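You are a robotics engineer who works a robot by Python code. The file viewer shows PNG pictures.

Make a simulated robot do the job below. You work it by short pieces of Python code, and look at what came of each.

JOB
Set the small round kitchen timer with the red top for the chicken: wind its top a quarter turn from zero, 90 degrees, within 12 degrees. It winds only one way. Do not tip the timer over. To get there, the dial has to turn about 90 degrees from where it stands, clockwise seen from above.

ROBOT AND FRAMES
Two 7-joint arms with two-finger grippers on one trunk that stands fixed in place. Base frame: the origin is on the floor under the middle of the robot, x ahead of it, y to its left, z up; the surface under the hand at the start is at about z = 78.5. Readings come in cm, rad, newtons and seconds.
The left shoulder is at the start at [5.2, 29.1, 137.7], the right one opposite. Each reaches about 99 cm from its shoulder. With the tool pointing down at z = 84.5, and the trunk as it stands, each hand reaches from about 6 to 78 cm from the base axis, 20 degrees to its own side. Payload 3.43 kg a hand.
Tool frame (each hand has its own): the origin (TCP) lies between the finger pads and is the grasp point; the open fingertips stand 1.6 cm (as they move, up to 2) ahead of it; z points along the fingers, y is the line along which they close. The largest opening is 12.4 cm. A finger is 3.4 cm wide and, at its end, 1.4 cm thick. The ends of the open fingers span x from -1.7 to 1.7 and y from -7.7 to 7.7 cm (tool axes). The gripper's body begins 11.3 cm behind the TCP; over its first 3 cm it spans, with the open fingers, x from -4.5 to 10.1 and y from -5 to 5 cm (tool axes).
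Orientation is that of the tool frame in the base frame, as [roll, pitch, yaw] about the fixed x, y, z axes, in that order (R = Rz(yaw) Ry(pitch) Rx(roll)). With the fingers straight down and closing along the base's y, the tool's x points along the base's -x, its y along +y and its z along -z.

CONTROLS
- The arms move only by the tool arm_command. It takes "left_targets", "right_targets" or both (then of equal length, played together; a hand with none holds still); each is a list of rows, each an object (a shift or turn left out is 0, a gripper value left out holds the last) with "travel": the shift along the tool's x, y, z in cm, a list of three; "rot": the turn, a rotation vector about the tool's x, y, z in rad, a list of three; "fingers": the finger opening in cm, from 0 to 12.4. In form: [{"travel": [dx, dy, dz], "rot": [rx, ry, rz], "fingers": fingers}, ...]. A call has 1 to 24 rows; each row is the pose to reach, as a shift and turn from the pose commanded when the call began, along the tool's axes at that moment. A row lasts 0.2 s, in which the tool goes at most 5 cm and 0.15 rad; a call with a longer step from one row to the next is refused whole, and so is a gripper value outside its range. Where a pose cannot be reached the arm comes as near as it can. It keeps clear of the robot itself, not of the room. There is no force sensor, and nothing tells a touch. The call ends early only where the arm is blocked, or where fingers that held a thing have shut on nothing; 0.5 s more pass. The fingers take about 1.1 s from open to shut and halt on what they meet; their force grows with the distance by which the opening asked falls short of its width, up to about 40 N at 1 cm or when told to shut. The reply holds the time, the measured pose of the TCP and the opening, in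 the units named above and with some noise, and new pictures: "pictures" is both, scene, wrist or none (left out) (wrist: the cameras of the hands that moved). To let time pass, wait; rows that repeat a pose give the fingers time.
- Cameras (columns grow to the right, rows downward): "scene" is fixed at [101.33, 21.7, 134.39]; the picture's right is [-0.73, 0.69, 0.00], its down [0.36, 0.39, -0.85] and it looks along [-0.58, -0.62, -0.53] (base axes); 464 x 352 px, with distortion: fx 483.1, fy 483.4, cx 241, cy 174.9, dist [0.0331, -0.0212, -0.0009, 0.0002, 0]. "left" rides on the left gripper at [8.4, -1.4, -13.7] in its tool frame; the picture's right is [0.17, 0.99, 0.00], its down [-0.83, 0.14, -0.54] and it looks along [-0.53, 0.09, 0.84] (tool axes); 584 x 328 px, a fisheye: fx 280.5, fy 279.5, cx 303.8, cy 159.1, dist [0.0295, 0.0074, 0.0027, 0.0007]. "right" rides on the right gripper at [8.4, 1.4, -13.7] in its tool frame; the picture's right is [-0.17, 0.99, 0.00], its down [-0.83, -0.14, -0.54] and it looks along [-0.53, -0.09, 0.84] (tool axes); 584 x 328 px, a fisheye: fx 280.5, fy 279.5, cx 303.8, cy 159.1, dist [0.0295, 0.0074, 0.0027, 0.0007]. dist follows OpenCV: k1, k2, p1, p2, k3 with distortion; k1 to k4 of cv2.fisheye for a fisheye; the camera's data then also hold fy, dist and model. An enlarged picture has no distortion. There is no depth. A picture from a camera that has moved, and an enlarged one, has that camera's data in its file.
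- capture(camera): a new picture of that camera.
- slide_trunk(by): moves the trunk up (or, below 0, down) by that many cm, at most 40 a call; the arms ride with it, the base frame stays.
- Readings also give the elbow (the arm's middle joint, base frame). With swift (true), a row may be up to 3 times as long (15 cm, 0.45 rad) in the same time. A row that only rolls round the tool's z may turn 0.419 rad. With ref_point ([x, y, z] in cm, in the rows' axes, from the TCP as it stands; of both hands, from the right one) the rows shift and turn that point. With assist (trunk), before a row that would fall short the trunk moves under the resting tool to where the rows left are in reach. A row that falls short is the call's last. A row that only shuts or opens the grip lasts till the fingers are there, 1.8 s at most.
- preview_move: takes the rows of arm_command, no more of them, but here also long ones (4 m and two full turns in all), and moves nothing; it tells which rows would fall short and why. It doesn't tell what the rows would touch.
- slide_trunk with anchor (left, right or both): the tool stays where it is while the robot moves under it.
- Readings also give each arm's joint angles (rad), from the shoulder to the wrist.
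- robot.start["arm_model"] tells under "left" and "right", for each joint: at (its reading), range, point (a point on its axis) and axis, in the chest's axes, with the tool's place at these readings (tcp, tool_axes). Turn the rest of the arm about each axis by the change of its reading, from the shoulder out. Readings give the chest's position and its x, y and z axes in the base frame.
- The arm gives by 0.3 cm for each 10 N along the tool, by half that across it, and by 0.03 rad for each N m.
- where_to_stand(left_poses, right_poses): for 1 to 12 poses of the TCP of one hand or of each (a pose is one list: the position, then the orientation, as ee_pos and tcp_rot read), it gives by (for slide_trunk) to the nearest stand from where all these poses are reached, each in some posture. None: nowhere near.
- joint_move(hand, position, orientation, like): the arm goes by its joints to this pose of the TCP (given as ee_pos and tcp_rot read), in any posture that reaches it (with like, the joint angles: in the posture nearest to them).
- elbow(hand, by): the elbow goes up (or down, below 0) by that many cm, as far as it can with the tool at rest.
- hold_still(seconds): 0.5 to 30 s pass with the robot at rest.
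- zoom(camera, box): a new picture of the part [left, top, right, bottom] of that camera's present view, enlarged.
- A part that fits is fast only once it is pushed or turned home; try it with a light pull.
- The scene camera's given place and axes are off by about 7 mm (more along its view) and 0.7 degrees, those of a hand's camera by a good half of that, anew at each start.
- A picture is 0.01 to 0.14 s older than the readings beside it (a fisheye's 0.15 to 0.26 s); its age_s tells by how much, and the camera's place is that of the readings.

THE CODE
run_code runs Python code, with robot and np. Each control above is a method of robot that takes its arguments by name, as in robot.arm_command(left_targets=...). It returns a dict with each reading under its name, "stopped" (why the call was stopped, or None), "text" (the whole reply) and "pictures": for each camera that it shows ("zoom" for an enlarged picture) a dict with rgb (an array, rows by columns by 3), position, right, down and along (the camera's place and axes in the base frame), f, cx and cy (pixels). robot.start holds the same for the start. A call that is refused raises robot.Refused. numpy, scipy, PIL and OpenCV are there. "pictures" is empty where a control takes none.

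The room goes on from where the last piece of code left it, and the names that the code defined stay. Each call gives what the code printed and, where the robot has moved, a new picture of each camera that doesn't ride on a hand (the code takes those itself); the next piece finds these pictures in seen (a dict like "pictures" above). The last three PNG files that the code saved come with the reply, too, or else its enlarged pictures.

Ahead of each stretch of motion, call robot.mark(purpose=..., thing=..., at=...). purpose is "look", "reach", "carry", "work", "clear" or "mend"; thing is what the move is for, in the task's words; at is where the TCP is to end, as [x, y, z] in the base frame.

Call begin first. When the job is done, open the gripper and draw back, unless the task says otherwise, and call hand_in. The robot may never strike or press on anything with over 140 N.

Request:
begin()

```text
The code runs in /workdir/runs/start0.
clock: 0.0
left_ee_pos: [51.19, -3.55, 107.55]
left_tcp_rot: [-3.141, -0.006, 3.137]
left_opening: 12.42
left_joint angles: [2.047, -0.079, -1.702, 1.365, -1.459, 0.166, 3.011]
left_elbow: [42.88, 22.92, 142.6]
right_ee_pos: [69.67, -29.24, 88.03]
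right_tcp_rot: [-3.141, 0.0, -3.141]
right_opening: 12.39
right_joint angles: [1.1, 0.005, 0.026, 0.916, -0.138, -1.676, 0.115]
right_elbow: [34.14, -29.42, 111.79]
trunk travel left (down, up): [-52.5, 6.6]
chest position: [3.17, 0.04, 138.39]
chest axes: [[0.943, 0.0, -0.3328], [0.0, 1.0, 0.0], [0.3328, 0.0, 0.943]]
at 0 s; pictures: scene
```

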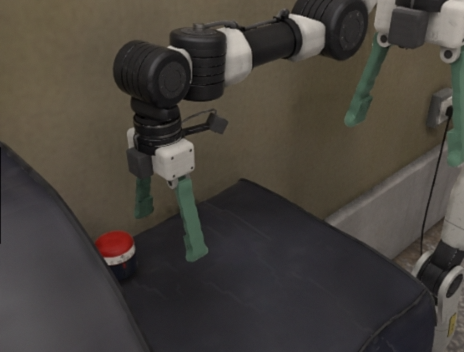

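```python
from PIL import Image
print(robot.start.keys())
print(robot.start['text'] if 'text' in robot.start else '')
def save(p,name,scale=1):
    im=Image.fromarray(p['rgb'])
    if scale!=1: im=im.resize((im.width*scale,im.height*scale),Image.LANCZOS)
    im.save(name)
z=robot.zoom(camera='scene',box=[80,220,160,290])
zs=z['pictures']['zoom']
print({k:v for k,v in zs.items() if k!='rgb'}, zs['rgb'].shape)
save(zs,'z_scene.png')
r=robot.capture(camera='right')
print(r['text'])
pr=r['pictures']['right']
print({k:v for k,v in pr.items() if k!='rgb'})
save(pr,'r0.png',2)
l=robot.capture(camera='left')
pl=l['pictures']['left']
save(pl,'l0.png',2)
print(robot.start['arm_model'])
```

```text
dict_keys(['stopped', 'text', 'clock', 'left_ee_pos', 'left_tcp_rot', 'left_opening', 'left_joint angles', 'left_elbow', 'right_ee_pos', 'right_tcp_rot', 'right_opening', 'right_joint angles', 'right_elbow', 'trunk travel left (down, up)', 'chest position', 'chest axes', 'pictures', 'arm_model'])
clock: 0.0
left_ee_pos: [51.19, -3.55, 107.55]
left_tcp_rot: [-3.141, -0.006, 3.137]
left_opening: 12.42
left_joint angles: [2.047, -0.079, -1.702, 1.365, -1.459, 0.166, 3.011]
left_elbow: [42.88, 22.92, 142.6]
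right_ee_pos: [69.67, -29.24, 88.03]
right_tcp_rot: [-3.141, 0.0, -3.141]
right_opening: 12.39
right_joint angles: [1.1, 0.005, 0.026, 0.916, -0.138, -1.676, 0.115]
right_elbow: [34.14, -29.42, 111.79]
trunk travel left (down, up): [-52.5, 6.6]
chest position: [3.17, 0.04, 138.39]
chest axes: [[0.943, 0.0, -0.3328], [0.0, 1.0, 0.0], [0.3328, 0.0, 0.943]]
{'position': array([101.33,  21.7 , 134.39]), 'right': array([-0.7281,  0.6855,  0.    ]), 'down': array([ 0.3628,  0.3853, -0.8485]), 'along': array([-0.5816, -0.6177, -0.5292]), 'f': 2452.4, 'cx': 844.4, 'cy': -228.4, 'age_s': 0.053} (354, 464, 3)
taken
{'position': array([ 61.28, -27.73, 101.8 ]), 'right': array([ 1.662e-01,  9.861e-01, -2.000e-04]), 'down': array([ 0.8302, -0.1398,  0.5396]), 'along': array([ 0.5321, -0.0899, -0.8419]), 'f': 280.5, 'cx': 303.8, 'cy': 159.1, 'fy': 279.5, 'dist': array([0.0295, 0.0074, 0.0027, 0.0007]), 'model': 'fisheye', 'age_s': 0.242}
{'left': {'at': [2.04692, -0.07854, -1.70205, 1.36485, -1.45997, 0.16616, 3.00999], 'range': [[-1.15192, 2.96706], [-0.40143, 2.56563], [-2.56563, 2.56563], [0.03491, 2.51327], [-1.46608, 1.46608], [-2.00713, 2.00713], [-3.00197, 3.00197]], 'point': [[2.0, 21.6, 0.0], [2.0, 29.1, 0.0], [12.23, 28.19, 5.27], [36.07, 22.91, 17.09], [43.59, -3.73, 17.11], [47.44, -3.56, 10.07], [49.26, -3.56, 4.88]], 'axis': [[0.0, -1.0, 0.0], [-0.4583, 0.0, 0.8888], [-0.8861, 0.0784, -0.4569], [0.4635, 0.1304, -0.8765], [-0.8692, -0.1254, -0.4783], [-0.12, 0.9919, -0.042], [-0.3293, 0.0002, 0.9442]], 'slides': [False, False, False, False, False, False, False], 'tcp': [55.51, -3.57, -13.06], 'tool_axes': [[-0.9442, 0.0042, -0.3293], [0.004, 1.0, 0.0012], [0.3293, -0.0002, -0.9442]]}, 'right': {'at': [1.09886, 0.00559, 0.02601, 0.91577, -0.13823, -1.67569, 0.11502], 'range':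 [[-1.15192, 2.96706], [-0.40143, 2.56563], [-2.56563, 2.56563], [0.03491, 2.51327], [-1.46608, 1.46608], [-2.00713, 2.00713], [-3.00197, 3.00197]], 'point': [[2.0, -21.61, 0.0], [2.0, -29.1, 0.0], [12.28, -29.16, -5.25], [37.73, -29.4, -14.63], [63.93, -30.02, -5.73], [71.13, -29.11, -2.3], [72.96, -29.11, -7.49]], 'axis': [[0.0, -1.0, 0.0], [-0.4546, 0.0, -0.8907], [0.8907, -0.0057, -0.4546], [-0.0169, -0.9996, -0.0206], [0.4295, 0.0114, -0.903], [0.1077, -0.9934, 0.0387], [0.3333, -0.0006, -0.9428]], 'slides': [False, False, False, False, False, False, False], 'tcp': [79.3, -29.13, -25.4], 'tool_axes': [[-0.9428, 0.0002, -0.3333], [0.0004, 1.0, -0.0005], [0.3333, -0.0006, -0.9428]]}}
at 0 s; pictures: z_scene.png, r0.png, l0.png
```

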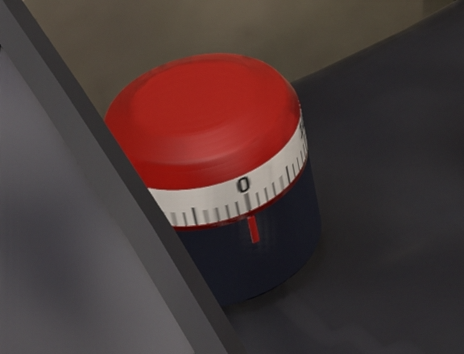

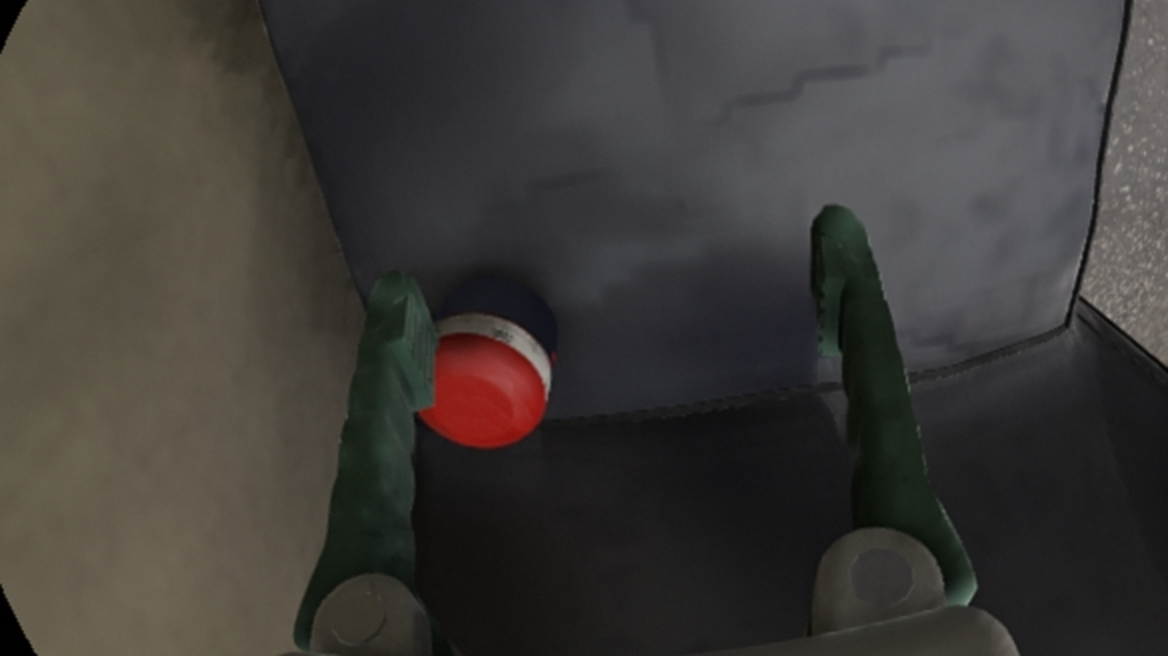

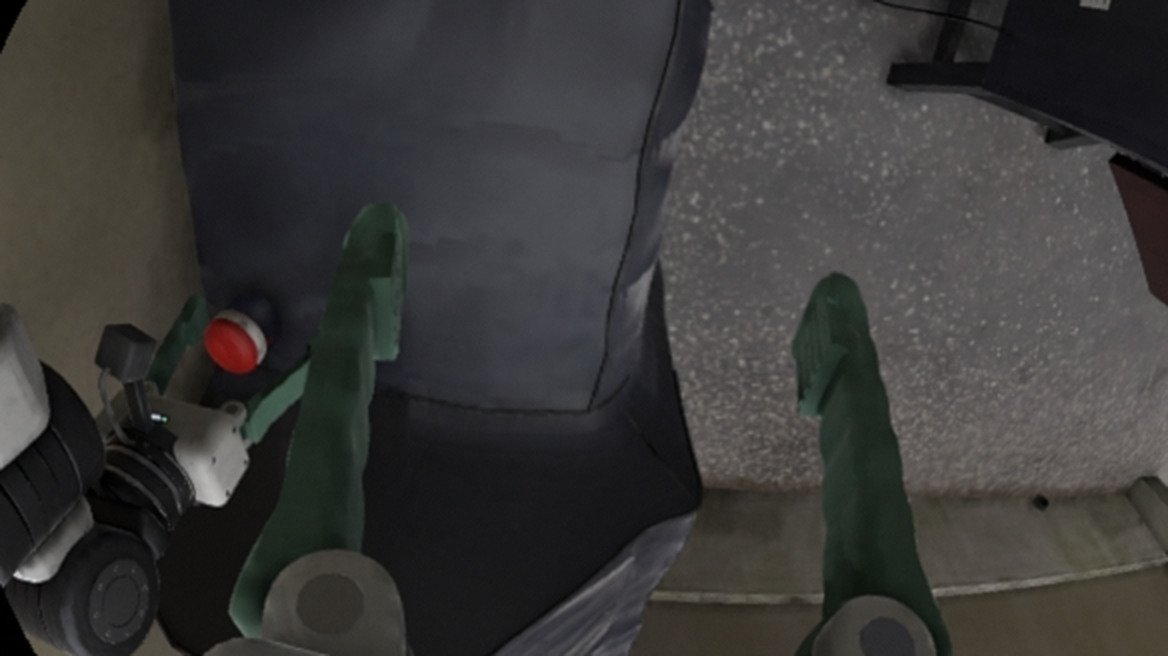

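```python
z=robot.zoom(camera='right',box=[190,125,300,235]); zr=z['pictures']['zoom']; save(zr,'z_r.png',2)
print({k:v for k,v in zr.items() if k!='rgb'}, zr['rgb'].shape)
z=robot.zoom(camera='left',box=[85,135,155,200]); zl=z['pictures']['zoom']; save(zl,'z_l.png',2)
print({k:v for k,v in zl.items() if k!='rgb'}, zl['rgb'].shape)
s=robot.capture(camera='scene'); ps=s['pictures']['scene']; save(ps,'s0.png',3)
print({k:v for k,v in ps.items() if k!='rgb'})
```

```text
{'position': array([ 61.28, -27.73, 101.8 ]), 'right': array([ 1.662e-01,  9.861e-01, -2.000e-04]), 'down': array([ 0.8302, -0.1398,  0.5396]), 'along': array([ 0.5321, -0.0899, -0.8419]), 'f': 1377.4, 'cx': 602.2, 'cy': 179.2, 'age_s': 0.242} (584, 584, 3)
{'position': array([ 43.04,  -4.89, 121.3 ]), 'right': array([-0.1626,  0.9867,  0.0013]), 'down': array([0.8332, 0.1366, 0.5359]), 'along': array([ 0.5286,  0.0881, -0.8443]), 'f': 1511.2, 'cx': 1460.8, 'cy': 235.1, 'age_s': 0.218} (584, 584, 3)
{'position': array([101.33,  21.7 , 134.39]), 'right': array([-0.7281,  0.6855,  0.    ]), 'down': array([ 0.3628,  0.3853, -0.8485]), 'along': array([-0.5816, -0.6177, -0.5292]), 'f': 483.1, 'cx': 241.0, 'cy': 174.9, 'fy': 483.4, 'dist': array([ 0.0331, -0.0212, -0.0009,  0.0002,  0.    ]), 'model': 'radial', 'age_s': 0.053}
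at 0 s; pictures: z_r.png, z_l.png, s0.png
```

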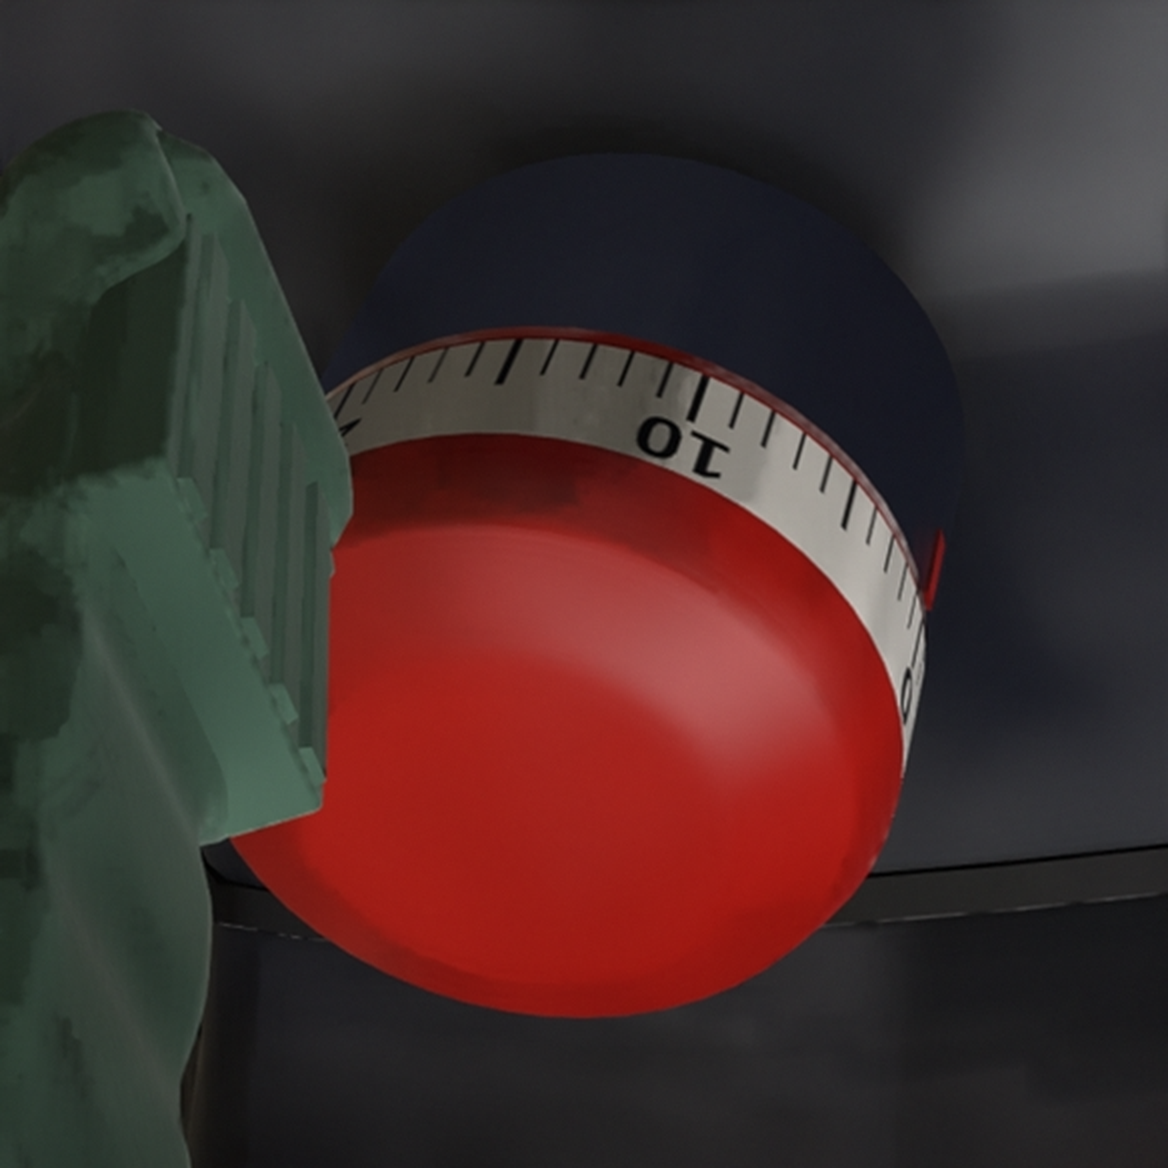

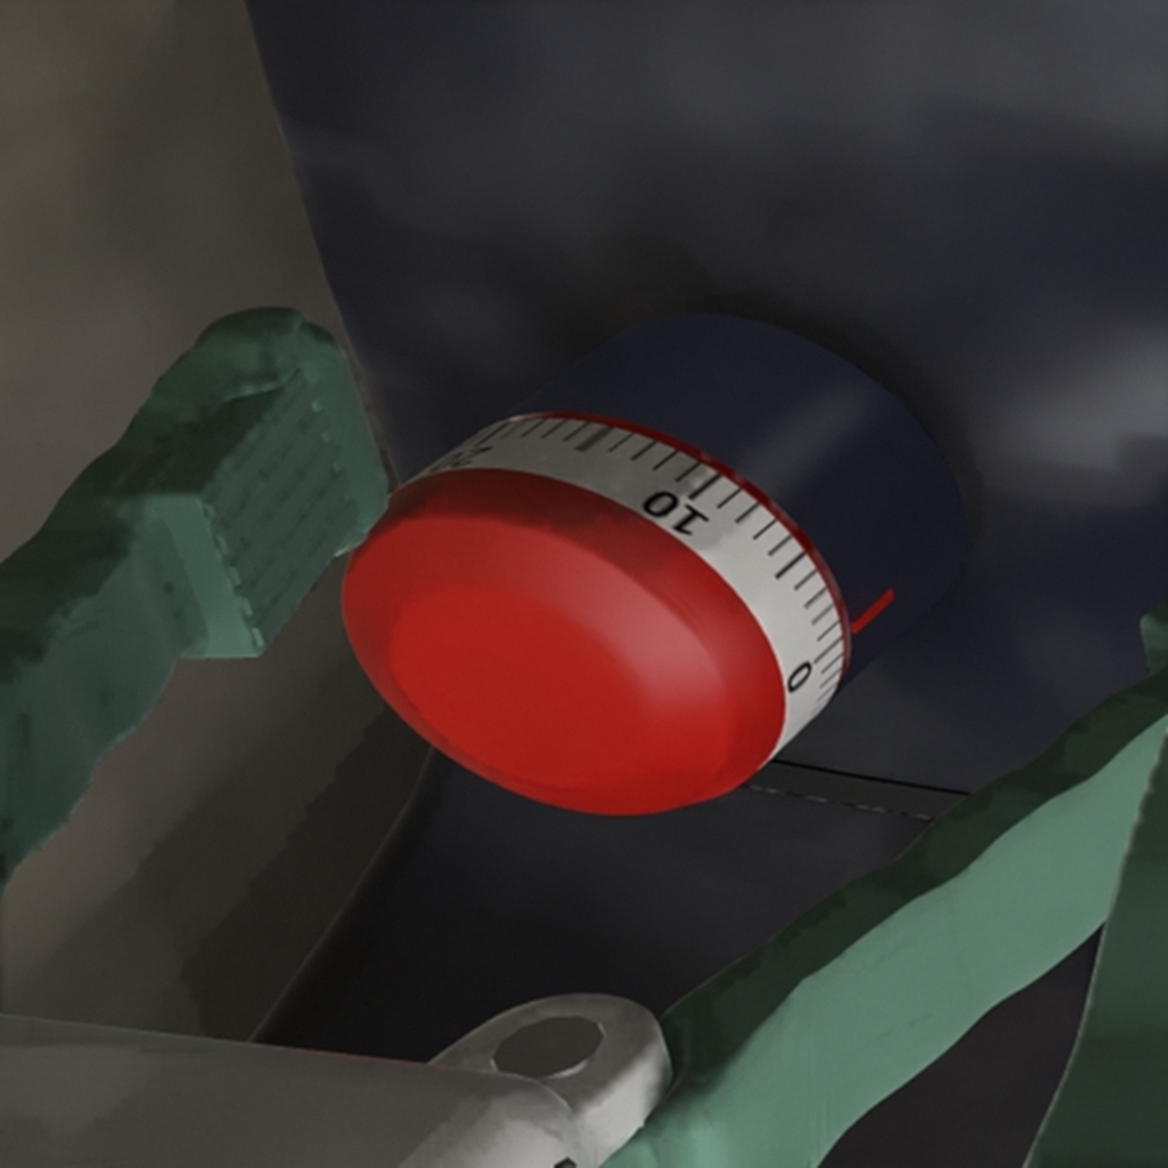

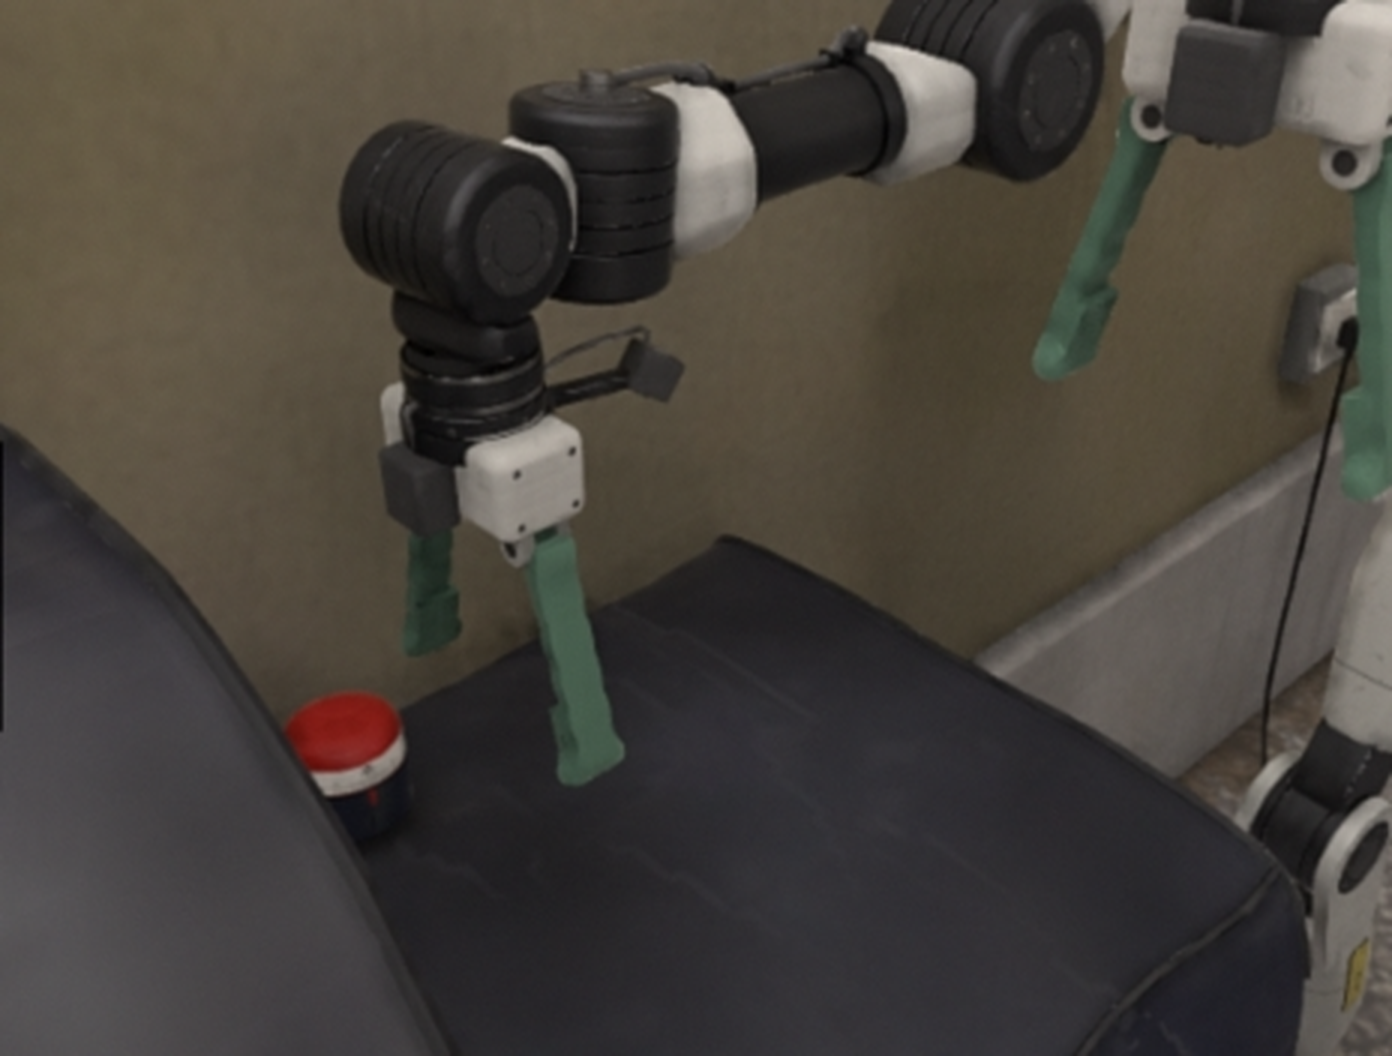

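```python
import cv2
from scipy.spatial.transform import Rotation as Rot
from scipy.optimize import least_squares
def ray(p,u,v):
    fx=p['f']; fy=p.get('fy',fx)
    K=np.array([[fx,0,p['cx']],[0,fy,p['cy']],[0,0,1.]])
    m=p.get('model')
    pt=np.array([[[u,v]]],float)
    if m=='fisheye': x,y=cv2.fisheye.undistortPoints(pt,K,np.array(p['dist'],float))[0,0]
    elif m: x,y=cv2.undistortPoints(pt,K,np.array(p['dist'],float))[0,0]
    else: x,y=(u-p['cx'])/fx,(v-p['cy'])/fy
    d=x*np.array(p['right'])+y*np.array(p['down'])+np.array(p['along'])
    return np.array(p['position'],float), d/np.linalg.norm(d)
def proj(p,P):
    P=np.atleast_2d(P)-np.array(p['position'])
    C=np.stack([P@p['right'],P@p['down'],P@p['along']],1)
    fx=p['f']; fy=p.get('fy',fx)
    K=np.array([[fx,0,p['cx']],[0,fy,p['cy']],[0,0,1.]])
    m=p.get('model')
    if m=='fisheye':
        r=np.hypot(C[:,0],C[:,1]); th=np.arctan2(r,C[:,2]); k=p['dist']
        td=th*(1+k[0]*th**2+k[1]*th**4+k[2]*th**6+k[3]*th**8)
        return np.stack([fx*td*C[:,0]/r+p['cx'],fy*td*C[:,1]/r+p['cy']],1)
    if m: return cv2.projectPoints(C.reshape(-1,1,3),np.zeros(3),np.zeros(3),K,np.array(p['dist'],float))[0][:,0]
    return np.stack([fx*C[:,0]/C[:,2]+p['cx'],fy*C[:,1]/C[:,2]+p['cy']],1)
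def tri(rays):
    A=np.zeros((3,3));b=np.zeros(3)
    for o,d in rays:
        M=np.eye(3)-np.outer(d,d);A+=M;b+=M@o
    X=np.linalg.solve(A,b)
    return X,[round(float(np.linalg.norm(np.cross(X-o,d))),2) for o,d in rays]
def onz(p,u,v,z):
    o,d=ray(p,u,v); return o+d*(z-o[2])/d[2]
np.set_printoptions(precision=2,suppress=True)
print('0',tri([ray(zs,243,184),ray(zr,906/2,697/2),ray(zl,799/2,677/2)]))
print('0 rl',tri([ray(zr,906/2,697/2),ray(zl,799/2,677/2)]))
print('mark low',tri([ray(zs,256,242),ray(zr,942/2,532/2),ray(zl,892/2,595/2)]))
print('mark top',tri([ray(zs,251,217),ray(zr,928/2,608/2),ray(zl,853/2,629/2)]))
print('10 tick base',tri([ray(zr,704/2,376/2),ray(zl,716/2,470/2)]))
print('15 tick base',tri([ray(zr,518/2,340/2),ray(zl,609/2,426/2)]))
print('top centre',tri([ray(zs,200,100),ray(zr,525/2,815/2),ray(zl,535/2,690/2)]))
```

```text
0 (array([ 75.58, -32.64,  83.75]), [0.02, 0.07, 0.07])
0 rl (array([ 75.86, -32.8 ,  83.41]), [0.02, 0.02])
mark low (array([ 75.56, -32.49,  81.47]), [0.04, 0.08, 0.07])
mark top (array([ 75.57, -32.54,  82.48]), [0.05, 0.11, 0.08])
10 tick base (array([ 72.95, -34.01,  82.35]), [0.08, 0.08])
15 tick base (array([ 72.41, -35.47,  82.29]), [0.06, 0.06])
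top centre (array([ 75.18, -35.5 ,  85.15]), [0.04, 0.1, 0.08])
at 0 s; pictures: none, as the robot has not moved
```

```python
def circ(c,R,z,n=360):
    a=np.linspace(0,2*np.pi,n)
    return np.stack([c[0]+R*np.cos(a),c[1]+R*np.sin(a),np.full(n,z)],1)
# band top / band bottom / base bottom edge points
obs=[(zr,'bt',np.array([(352,455),(420,438),(500,433),(600,447),(700,481),(780,531),(850,604),(890,680)])/2),
     (zr,'bb',np.array([(340,393),(420,355),(500,339),(600,343),(700,373),(780,415),(850,478),(900,550)])/2),
     (zr,'b0',np.array([(400,245),(480,186),(560,159),(640,153),(720,167),(800,203),(880,261),(940,340)])/2),
     (zl,'bt',np.array([(420,477),(480,468),(560,479),(640,514),(710,569),(760,636),(784,700),(775,750)])/2),
     (zl,'bb',np.array([(520,417),(600,424),(680,452),(750,499),(810,565),(843,630)])/2),
     (zl,'b0',np.array([(660,318),(720,313),(800,334),(880,385),(940,455),(965,530)])/2),
     (zs,'bt',np.array([(150,188),(190,190),(230,181),(270,159),(297,130)])),
     (zs,'bb',np.array([(178,227),(210,224),(250,211),(285,187),(305,162)])),
     (zs,'b0',np.array([(230,305),(265,292),(300,267)]))]
def res(x,use=None):
    out=[]
    for p,k,pts in obs:
        if use and not any(p is q for q in use): continue
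        z={'bt':x[3],'bb':x[4],'b0':x[5]}[k]; R=x[6] if k=='b0' else x[2]
        c=proj(p,circ(x[:2],R,z,2000))
        D=np.linalg.norm(np.array(p['position'])-[x[0],x[1],z])
        for q in pts: out.append(np.min(np.linalg.norm(c-q,axis=1))*D/p['f'])
    return np.array(out)
for use in (None,[zr,zs],[zl,zs]):
    f=least_squares(res,[75.3,-35.5,2.9,84,82.5,78.6,2.9],kwargs=dict(use=use),diff_step=1e-4)
    print(f.x,np.abs(f.fun).max(),f.fun.std())
    if use is None: fit=f.x
def overlay(p,curves,name,scale=2):
    im=cv2.resize(p['rgb'],None,fx=scale,fy=scale,interpolation=cv2.INTER_CUBIC)
    im=np.clip(255*(im/255.)**0.7,0,255).astype(np.uint8).copy()
    for c in curves:
        q=(proj(p,c)+0.5)*scale-0.5
        cv2.polylines(im,[np.round(q).astype(np.int32)],False,(0,255,0),1)
    Image.fromarray(im).save(name)
x=fit
cv=[circ(x[:2],x[2],x[3]),circ(x[:2],x[2],x[4]),circ(x[:2],x[6],x[5]),circ(x[:2],x[2],84.6),circ(x[:2],1.9,85.3)]
overlay(zr,cv,'o_r.png',1);overlay(zl,cv,'o_l.png',1);overlay(zs,cv,'o_s.png',2)
print('edge by wall (right cam, z=78.5):',[onz(pr,u/2,v/2,78.5) for u,v in [(262,10),(300,130),(345,260)]])
print('edge by wall (left cam):',[onz(pl,u/2,v/2,78.5) for u,v in [(172,10),(182,150),(200,270)]])
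print('edge by wall (scene):',[onz(ps,u/3,v/3,78.5) for u,v in [(725,537),(600,607),(420,700)]])
print('seam (right):',[onz(pr,u/2,v/2,78.5) for u,v in [(550,424),(700,408),(820,388),(950,368),(1070,328)]])
print('seam (left):',[onz(pl,u/2,v/2,78.5) for u,v in [(380,393),(480,408),(590,410)]])
print('left edge (left):',[onz(pl,u/2,v/2,78.5) for u,v in [(590,410),(615,290),(650,130),(680,10)]])
print('front edge (scene):',[onz(ps,u/3,v/3,78.5) for u,v in [(725,537),(970,662),(1200,810),(1280,870),(1090,1040)]])
```

```text
[ 75.29 -35.71   3.09  84.03  82.58  78.93   2.9 ] 0.25943456449275065 0.04764369441956359
[ 75.28 -35.65   3.04  84.08  82.64  79.04   2.87] 0.17219011619679564 0.04010805031130021
[ 75.2  -35.67   3.17  84.15  82.69  79.18   3.07] 0.15428493504662533 0.037499049361023704
edge by wall (right cam, z=78.5): [array([ 57.9 , -42.29,  78.5 ]), array([ 63.67, -42.27,  78.5 ]), array([ 70.46, -42.47,  78.5 ])]
edge by wall (left cam): [array([ 45.32, -41.65,  78.5 ]), array([ 58.09, -41.82,  78.5 ]), array([ 70.79, -42.12,  78.5 ])]
edge by wall (scene): [array([ 40.95, -42.22,  78.5 ]), array([ 53.  , -41.61,  78.5 ]), array([ 67.19, -41.5 ,  78.5 ])]
seam (right): [array([ 82.56, -34.66,  78.5 ]), array([ 82.78, -26.11,  78.5 ]), array([ 82.65, -19.15,  78.5 ]), array([ 82.89, -10.66,  78.5 ]), array([81.59, -1.52, 78.5 ])]
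seam (left): [array([ 82.92, -22.5 ,  78.5 ]), array([ 82.85, -11.64,  78.5 ]), array([81.09, -0.39, 78.5 ])]
left edge (left): [array([81.09, -0.39, 78.5 ]), array([66.83, -0.26, 78.5 ]), array([52.37, -0.  , 78.5 ]), array([42.9 ,  0.44, 78.5 ])]
front edge (scene): [array([ 40.95, -42.22,  78.5 ]), array([ 39.78, -20.9 ,  78.5 ]), array([41.14, -3.81, 78.5 ]), array([42.1 ,  1.46, 78.5 ]), array([58.42,  0.9 , 78.5 ])]
at 0 s; pictures: o_r.png, o_l.png, o_s.png
```

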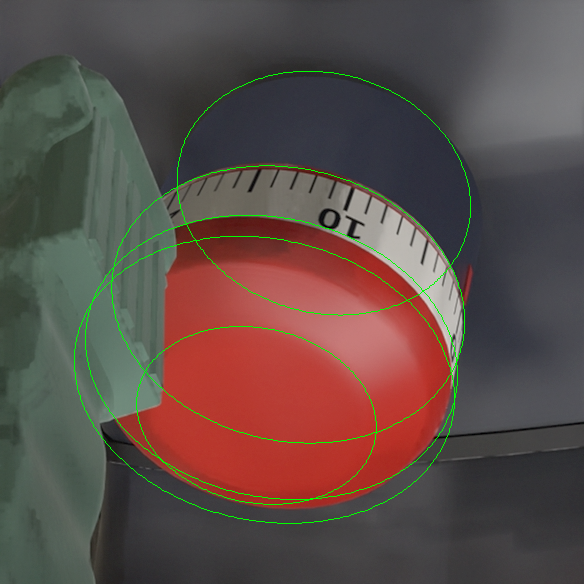

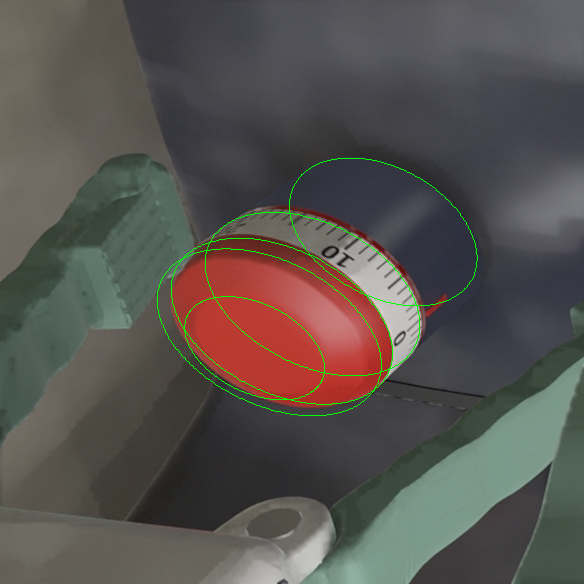

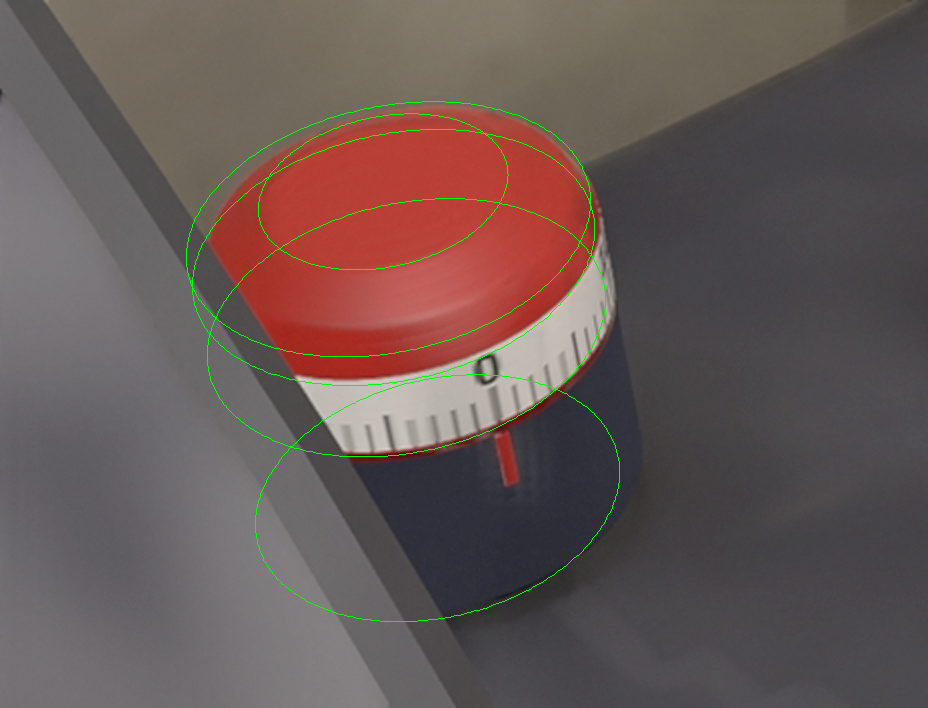

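```python
print('floor/skirting',[onz(ps,u/3,v/3,0) for u,v in [(1180,778),(1305,682)]])
def onplane(p,u,v,ax,val):
    o,d=ray(p,u,v); return o+d*(val-o[ax])/d[ax]
for X in (82.7,85,88,91):
    print('x',X)
    print('  scene',[onplane(ps,u/3,v/3,0,X)[1:] for u,v in [(450,1050),(360,860),(280,720),(180,585),(90,490),(5,425)]])
    print('  left',[onplane(pl,u/2,v/2,0,X)[1:] for u,v in [(698,510),(650,530),(590,585),(530,650)]])
    print('  right far edge',[onplane(pr,u/2,v/2,0,X)[1:] for u,v in [(418,440),(415,520),(415,600)]])
    print('  left far edge',[onplane(pl,u/2,v/2,0,X)[1:] for u,v in [(212,375),(200,402),(160,570),(170,640)]])
def bright(p,name,scale=2,g=0.5):
    im=cv2.resize(p['rgb'],None,fx=scale,fy=scale,interpolation=cv2.INTER_CUBIC)
    Image.fromarray(np.clip(255*(im/255.)**g,0,255).astype(np.uint8)).save(name)
bright(pr,'r0b.png');bright(pl,'l0b.png')
C=np.array([75.25,-35.6])
def eul(R): return Rot.from_matrix(R).as_euler('xyz')
def side(az,tilt):
    az=np.radians(az);t=np.radians(tilt)
    z=np.array([np.cos(az)*np.cos(t),np.sin(az)*np.cos(t),-np.sin(t)])
    x=np.array([np.cos(az)*np.sin(t),np.sin(az)*np.sin(t),np.cos(t)])
    return np.stack([x,np.cross(z,x),z],1)
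def down(az):
    az=np.radians(az); x=np.array([np.cos(az),np.sin(az),0]); z=np.array([0,0,-1.])
    return np.stack([x,np.cross(z,x),z],1)
rp=[[*C,84.3,*eul(down(a))] for a in (180,135,90)]
print(robot.where_to_stand(right_poses=[list(map(float,p)) for p in rp])['text'])
for az in (-30,-45,-60):
  for t in (20,35):
    lp=[[*C,80.6,*eul(side(az,t))]]*3
    try: print(az,t,robot.where_to_stand(left_poses=[list(map(float,p)) for p in lp],right_poses=[list(map(float,p)) for p in rp])['text'])
    except Exception as e: print(e)
```

```text
floor/skirting [array([-46.99, -44.86,   0.  ]), array([-79.03, -43.7 ,   0.  ])]
x 82.7
  scene [array([-14.32,  84.84]), array([-19.56,  91.67]), array([-24.72,  95.85]), array([-32.49,  98.72]), array([-41.21,  99.75]), array([-52.02,  98.97])]
  left [array([10.15, 88.99]), array([ 5.44, 91.71]), array([ 0.26, 97.82]), array([ -3.98, 103.98])]
  right far edge [array([-42.99,  78.61]), array([-41.5 ,  84.79]), array([-40.3 ,  89.61])]
  left far edge [array([-42.2,  80.8]), array([-41.1 ,  85.13]), array([-34.07, 104.22]), array([-30.25, 109.46])]
x 85
  scene [array([-9.87, 90.95]), array([-14.46,  96.94]), array([-18.99, 100.61]), array([-25.8 , 103.12]), array([-33.44, 104.03]), array([-42.92, 103.34])]
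  left [array([11.02, 87.12]), array([ 6.04, 90.  ]), array([ 0.56, 96.46]), array([ -3.92, 102.97])]
  right far edge [array([-44.63,  76.12]), array([-42.98,  82.96]), array([-41.65,  88.3 ])]
  left far edge [array([-44.37,  78.45]), array([-43.2 ,  83.03]), array([-35.76, 103.23]), array([-31.72, 108.78])]
x 88
  scene [array([-4.07, 98.93]), array([ -7.82, 103.82]), array([-11.52, 106.82]), array([-17.07, 108.87]), array([-23.31, 109.61]), array([-31.05, 109.05])]
  left [array([12.16, 84.68]), array([ 6.82, 87.76]), array([ 0.95, 94.68]), array([ -3.86, 101.66])]
  right far edge [array([-46.76,  72.87]), array([-44.91,  80.58]), array([-43.41,  86.6 ])]
  left far edge [array([-47.19,  75.38]), array([-45.94,  80.29]), array([-37.97, 101.94]), array([-33.64, 107.88])]
x 91
  scene [array([  1.73, 106.91]), array([ -1.18, 110.7 ]), array([ -4.04, 113.02]), array([ -8.35, 114.61]), array([-13.18, 115.18]), array([-19.18, 114.75])]
  left [array([13.29, 82.23]), array([ 7.6 , 85.52]), array([ 1.34, 92.9 ]), array([ -3.79, 100.35])]
  right far edge [array([-48.9 ,  69.62]), array([-46.83,  78.2 ]), array([-45.17,  84.89])]
  left far edge [array([-50.01,  72.32]), array([-48.68,  77.56]), array([-40.18, 100.65]), array([-35.56, 106.99])]
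by: -40.0
-30 20 by: None
-30 35 by: None
-45 20 by: None
-45 35 by: None
-60 20 by: -40.0
-60 35 by: None
at 0 s; pictures: scene, r0b.png, l0b.png
```

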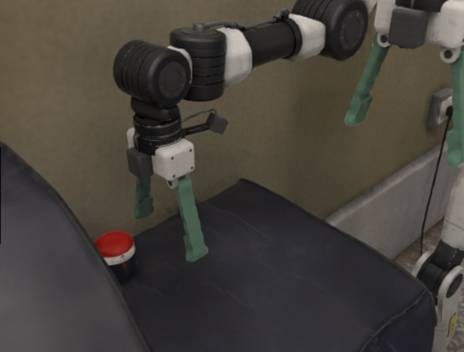

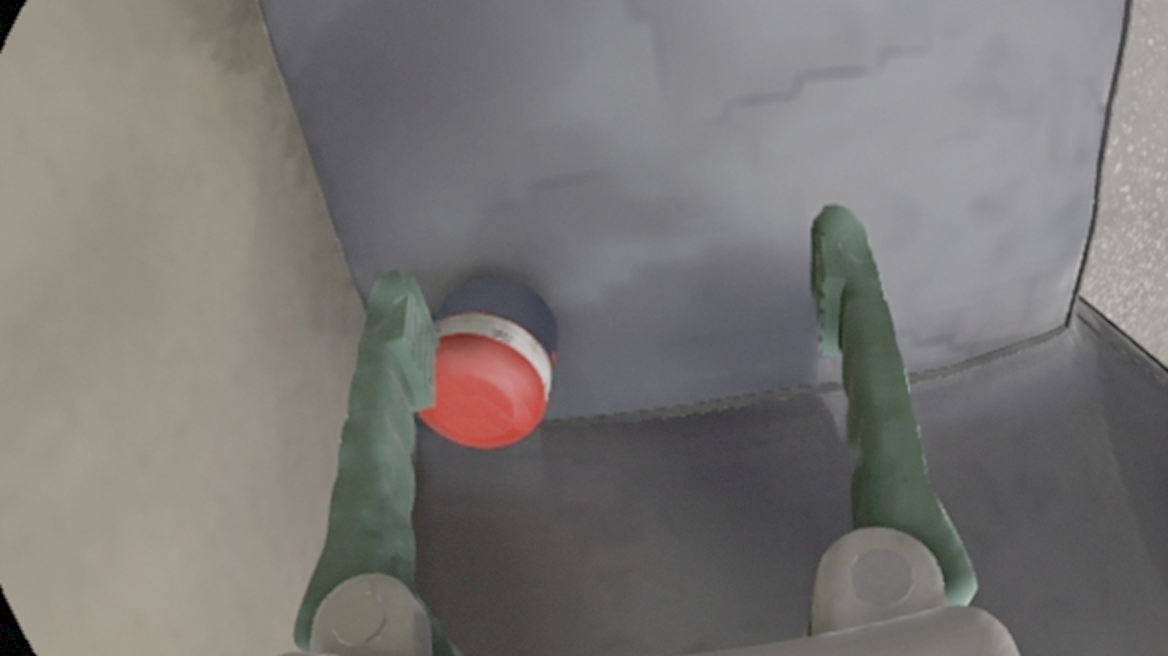

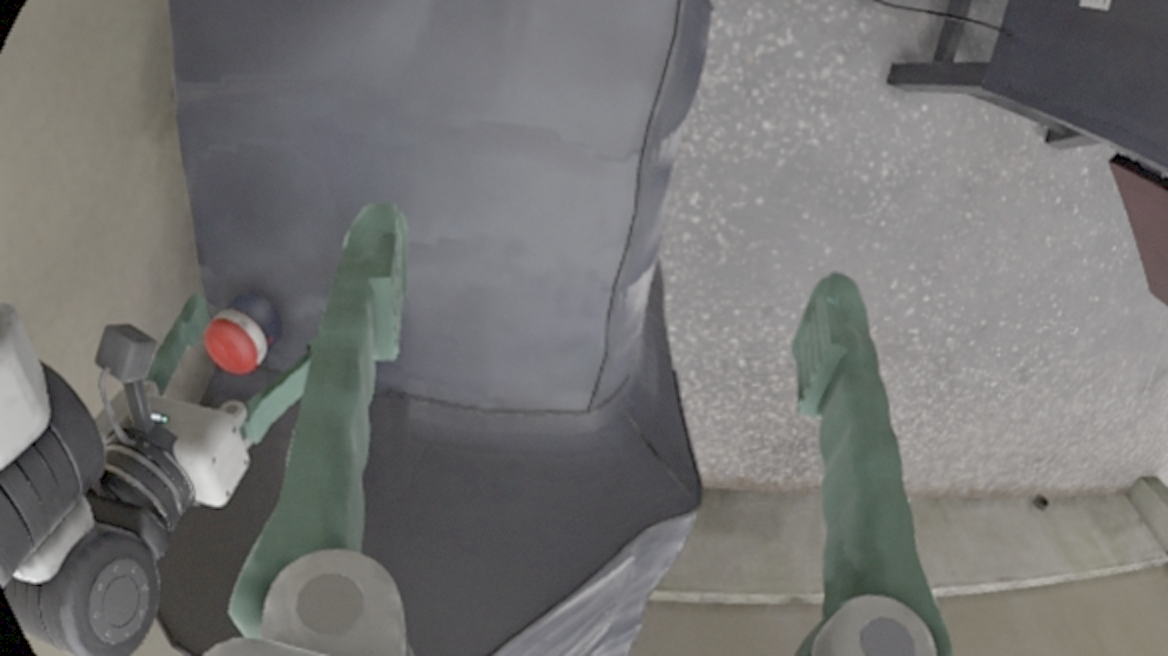

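```python
def Rof(e): return Rot.from_euler('xyz',e).as_matrix()
def row(p0,R0,p,R,f=None):
    d={'travel':[float(v) for v in R0.T@(np.array(p)-p0)],'rot':[float(v) for v in Rot.from_matrix(R0.T@R).as_rotvec()]}
    if f is not None: d['fingers']=float(f)
    return d
p0=np.array(robot.start['right_ee_pos']);R0=Rof(robot.start['right_tcp_rot'])
rows=[row(p0,R0,[*C,88.5],down(180)),row(p0,R0,[*C,84.3],down(180)),row(p0,R0,[*C,84.3],down(135)),row(p0,R0,[*C,84.3],down(90))]
print(robot.preview_move(right_targets=rows)['text'])
print(robot.preview_move(right_targets=rows[:2])['text'])
for X in (69,70,71,72,73,74,75.25):
    print(X,robot.where_to_stand(right_poses=[[X,-35.6,84.3,*map(float,eul(down(180)))]])['text'])
```

```text
right hand would fall short: row 2, 3, 4 (row 2: the arm is stretched; short by 4.0 cm and 0.0 rad; the last pose is in reach with the trunk moved by -15.0 cm; with assist the robot looks for a place from which the rows are in reach)
right hand would fall short: row 2 (row 2: the arm is stretched; short by 4.0 cm and 0.0 rad; the last pose is in reach with the trunk moved by -15.0 cm; with assist the robot looks for a place from which the rows are in reach)
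69 by: -30.0
70 by: -30.0
71 by: -30.0
72 by: -30.0
73 by: -30.0
74 by: -40.0
75.25 by: -40.0
at 0 s; pictures: scene
```

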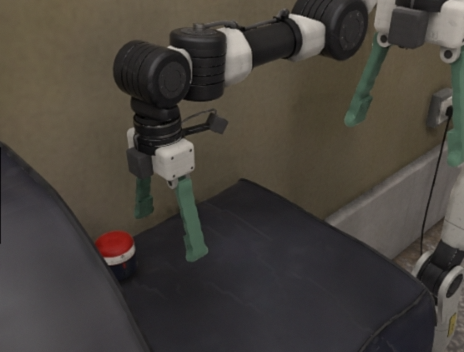

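```python
for n,a,b in [('tip cam side',(190,215),(300,370)),('up cam side',(165,460),(195,495)),('up far',(325,805),(260,655)),('tip far',(335,545),(360,530))]:
    print(n,tri([ray(zr,a[0]/2,a[1]/2),ray(zl,b[0]/2,b[1]/2)]))
AM=robot.start['arm_model']
def fk(hand,q,cp,cA):
    m=AM[hand];R=np.eye(3);t=np.zeros(3);pts=[]
    for i in range(7):
        P=np.array(m['point'][i]);a=np.array(m['axis'][i]);a/=np.linalg.norm(a)
        pts.append(R@P+t)
        Ri=Rot.from_rotvec(a*(q[i]-m['at'][i])).as_matrix()
        t=R@(P-Ri@P)+t;R=R@Ri
    Rc=np.array(cA).T
    return cp+Rc@(R@np.array(m['tcp'])+t),Rc@R@np.array(m['tool_axes']).T,[cp+Rc@p for p in pts]
cp0=np.array(robot.start['chest position']);cA0=robot.start['chest axes'];q0=np.array(robot.start['right_joint angles'])
print(fk('right',q0,cp0,cA0))
def ik(hand,p,R,qs,cp,cA):
    rg=np.array(AM[hand]['range'])
    def f(q):
        P,RR,_=fk(hand,q,cp,cA)
        return np.r_[P-p,30*Rot.from_matrix(R.T@RR).as_rotvec(),0.1*(q-qs)]
    s=least_squares(f,np.clip(qs,rg[:,0]+1e-3,rg[:,1]-1e-3),bounds=(rg[:,0],rg[:,1]))
    return s.x,np.linalg.norm(s.fun[:6])
for dz in (-10,-15,-18,-21,-25):
    cp=cp0+[0,0,dz]
    for P in (p0,[*C,88.8],[*C,84.1]):
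        q,e=ik('right',np.array(P),down(180),q0,cp,cA0)
        print(dz,np.array(P),q,round(e,2),fk('right',q,cp,cA0)[2][3])
```

```text
tip cam side (array([ 68.24, -35.09,  87.51]), [0.07, 0.07])
up cam side (array([ 68.03, -34.13,  90.58]), [0.07, 0.07])
up far (array([ 70.35, -34.06,  90.62]), [0.02, 0.02])
tip far (array([ 70.66, -34.97,  87.62]), [0.05, 0.05])
(array([ 69.55, -29.04,  88.13]), array([[-1.,  0.,  0.],
       [-0.,  1., -0.],
       [-0., -0., -1.]]), [array([  5.06, -21.57, 137.72]), array([  5.06, -29.06, 137.72]), array([ 13.01, -29.11, 129.36]), array([ 33.91, -29.34, 112.07]), array([ 61.58, -29.95, 111.78]), array([ 69.51, -29.03, 112.63]), array([ 69.51, -29.03, 107.13])])
-10 [ 69.67 -29.24  88.03] [ 1.15 -0.01  0.06  1.1  -0.14 -1.92  0.1 ] 0.0 [ 35.2  -28.86 103.6 ]
-10 [ 75.25 -35.6   88.8 ] [ 1.39  0.09  0.08  0.67 -0.15 -1.72  0.03] 0.0 [ 39.83 -32.69 111.33]
-10 [ 75.25 -35.6   84.1 ] [ 1.39  0.09  0.06  0.53 -0.13 -1.58  0.02] 0.0 [ 39.86 -32.82 111.43]
-15 [ 69.67 -29.24  88.03] [ 1.2   0.    0.    1.15 -0.   -2.01 -0.  ] 0.36 [ 36.35 -29.14 100.11]
-15 [ 75.25 -35.6   88.8 ] [ 1.41  0.08  0.09  0.75 -0.16 -1.83  0.03] 0.0 [ 40.29 -32.54 107.33]
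-15 [ 75.25 -35.6   84.1 ] [ 1.39  0.09  0.08  0.67 -0.15 -1.73  0.04] 0.0 [ 39.84 -32.69 106.37]
-18 [ 69.67 -29.24  88.03] [ 1.25  0.    0.    1.11 -0.   -2.01 -0.  ] 1.98 [ 37.51 -29.15  98.8 ]
-18 [ 75.25 -35.6   88.8 ] [ 1.44  0.08  0.1   0.78 -0.16 -1.89  0.03] 0.0 [ 40.71 -32.47 105.3 ]
-18 [ 75.25 -35.6   84.1 ] [ 1.4   0.08  0.09  0.73 -0.16 -1.8   0.04] 0.0 [ 40.1  -32.59 103.9 ]
-21 [ 69.67 -29.24  88.03] [ 1.32  0.    0.    1.05 -0.   -2.01 -0.  ] 3.48 [ 38.81 -29.15  97.98]
-21 [ 75.25 -35.6   88.8 ] [ 1.48  0.08  0.1   0.8  -0.15 -1.94  0.03] 0.0 [ 41.18 -32.42 103.51]
-21 [ 75.25 -35.6   84.1 ] [ 1.43  0.08  0.09  0.77 -0.16 -1.86  0.03] 0.0 [ 40.47 -32.51 101.72]
-25 [ 69.67 -29.24  88.03] [ 1.44  0.    0.    0.91 -0.   -2.01 -0.  ] 5.2 [ 40.83 -29.16  98.21]
-25 [ 75.25 -35.6   88.8 ] [ 1.53  0.08  0.1   0.81 -0.15 -2.    0.03] 0.0 [ 41.84 -32.39 101.46]
-25 [ 75.25 -35.6   84.1 ] [ 1.47  0.08  0.1   0.8  -0.15 -1.93  0.03] 0.0 [ 41.07 -32.43  99.21]
at 0 s; pictures: none, as the robot has not moved
```

```python
robot.mark(purpose="reach",thing="red top of the kitchen timer",at=[75.25,-35.6,84.7])
st=robot.slide_trunk(by=-12,anchor='right')
print(st['text'])
p0=np.array(st['right_ee_pos']);R0=Rof(st['right_tcp_rot'])
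rows=[row(p0,R0,[*C,88.5],down(180)),row(p0,R0,[*C,84.1],down(180)),row(p0,R0,[*C,84.1],down(135)),row(p0,R0,[*C,84.1],down(85)),row(p0,R0,[*C,90],down(85))]
print(robot.preview_move(right_targets=rows)['text'])
```

```text
clock: 1.6
left_ee_pos: [49.91, -3.62, 96.43]
left_tcp_rot: [-3.14, -0.116, 3.136]
left_opening: 12.42
left_joint angles: [2.066, -0.079, -1.703, 1.367, -1.459, 0.175, 3.012]
left_elbow: [45.43, 22.96, 131.82]
right_ee_pos: [69.64, -29.07, 88.08]
right_tcp_rot: [-3.141, 0.002, -3.141]
right_opening: 12.39
right_joint angles: [1.176, -0.012, 0.049, 1.183, -0.129, -1.901, 0.093]
right_elbow: [35.12, -28.72, 104.04]
right hand out of reach, approached as far as the arm can: row 1
trunk travel left (down, up): [-46.5, 12.6]
chest position: [5.53, 0.04, 131.84]
chest axes: [[0.8966, 0.0, -0.4429], [0.0, 1.0, 0.0], [0.4429, 0.0, 0.8966]]
the left hand was carried 1.4 cm aside
every row is in reach
at 2 s; pictures: scene
```

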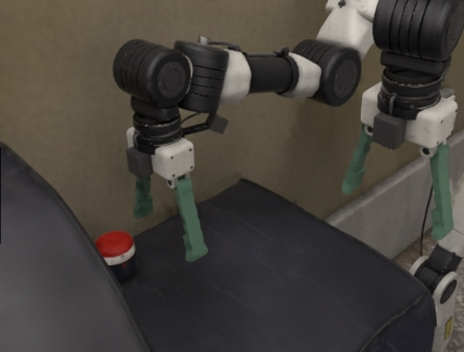

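```python
robot.mark(purpose="reach",thing="red top of the kitchen timer",at=[75.25,-35.6,84.7])
P1=np.array([70.6,-33.5,89.2]);P2=np.array([*C,88.5])
rows=[]
N=6
for i in range(1,N+1):
    s=i/N; s=s*s*(3-2*s)
    P=(1-s)**2*p0+2*s*(1-s)*P1+s*s*P2
    rows.append(row(p0,R0,P,down(180),12.4+(8.8-12.4)*min(1,i/(N-1))))
st=robot.arm_command(right_targets=rows,pictures='wrist')
print(st['text'])
pr1=st['pictures']['right']
overlay(pr1,[circ(C,3.0,84.05),circ(C,3.0,82.55)],'r1.png',2)
c=proj(pr1,[*C,84])[0];print(c)
zr1=robot.zoom(camera='right',box=[int(c[0]-85),int(c[1]-95),int(c[0]+85),int(c[1]+75)])['pictures']['zoom'];save(zr1,'zr1.png',2)
pl1=robot.capture(camera='left')['pictures']['left']
c=proj(pl1,[*C,84])[0];print(c)
zl1=robot.zoom(camera='left',box=[max(0,int(c[0]-45)),int(c[1]-45),max(0,int(c[0]-45))+90,int(c[1]+45)])['pictures']['zoom'];save(zl1,'zl1.png',2)
```

```text
clock: 3.2
left_ee_pos: [49.92, -3.62, 96.38]
left_tcp_rot: [-3.14, -0.116, 3.136]
left_opening: 12.42
left_joint angles: [2.065, -0.08, -1.703, 1.367, -1.457, 0.175, 3.012]
left_elbow: [45.43, 22.96, 131.82]
right_ee_pos: [75.13, -35.57, 88.44]
right_tcp_rot: [3.141, -0.003, -3.141]
right_opening: 8.82
right_joint angles: [1.384, 0.082, 0.091, 0.801, -0.138, -1.733, 0.019]
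right_elbow: [39.97, -32.68, 110.47]
right joints allow a turn about the tool's z of: [4.014, -3.84]
trunk travel left (down, up): [-46.5, 12.6]
chest position: [5.56, 0.03, 131.83]
chest axes: [[0.8965, 0.0, -0.4431], [0.0, 1.0, 0.0], [0.4431, 0.0, 0.8965]]
[304.16 121.34]
[ 81.77 235.79]
at 3 s; pictures: scene, r1.png, zr1.png, zl1.png
```

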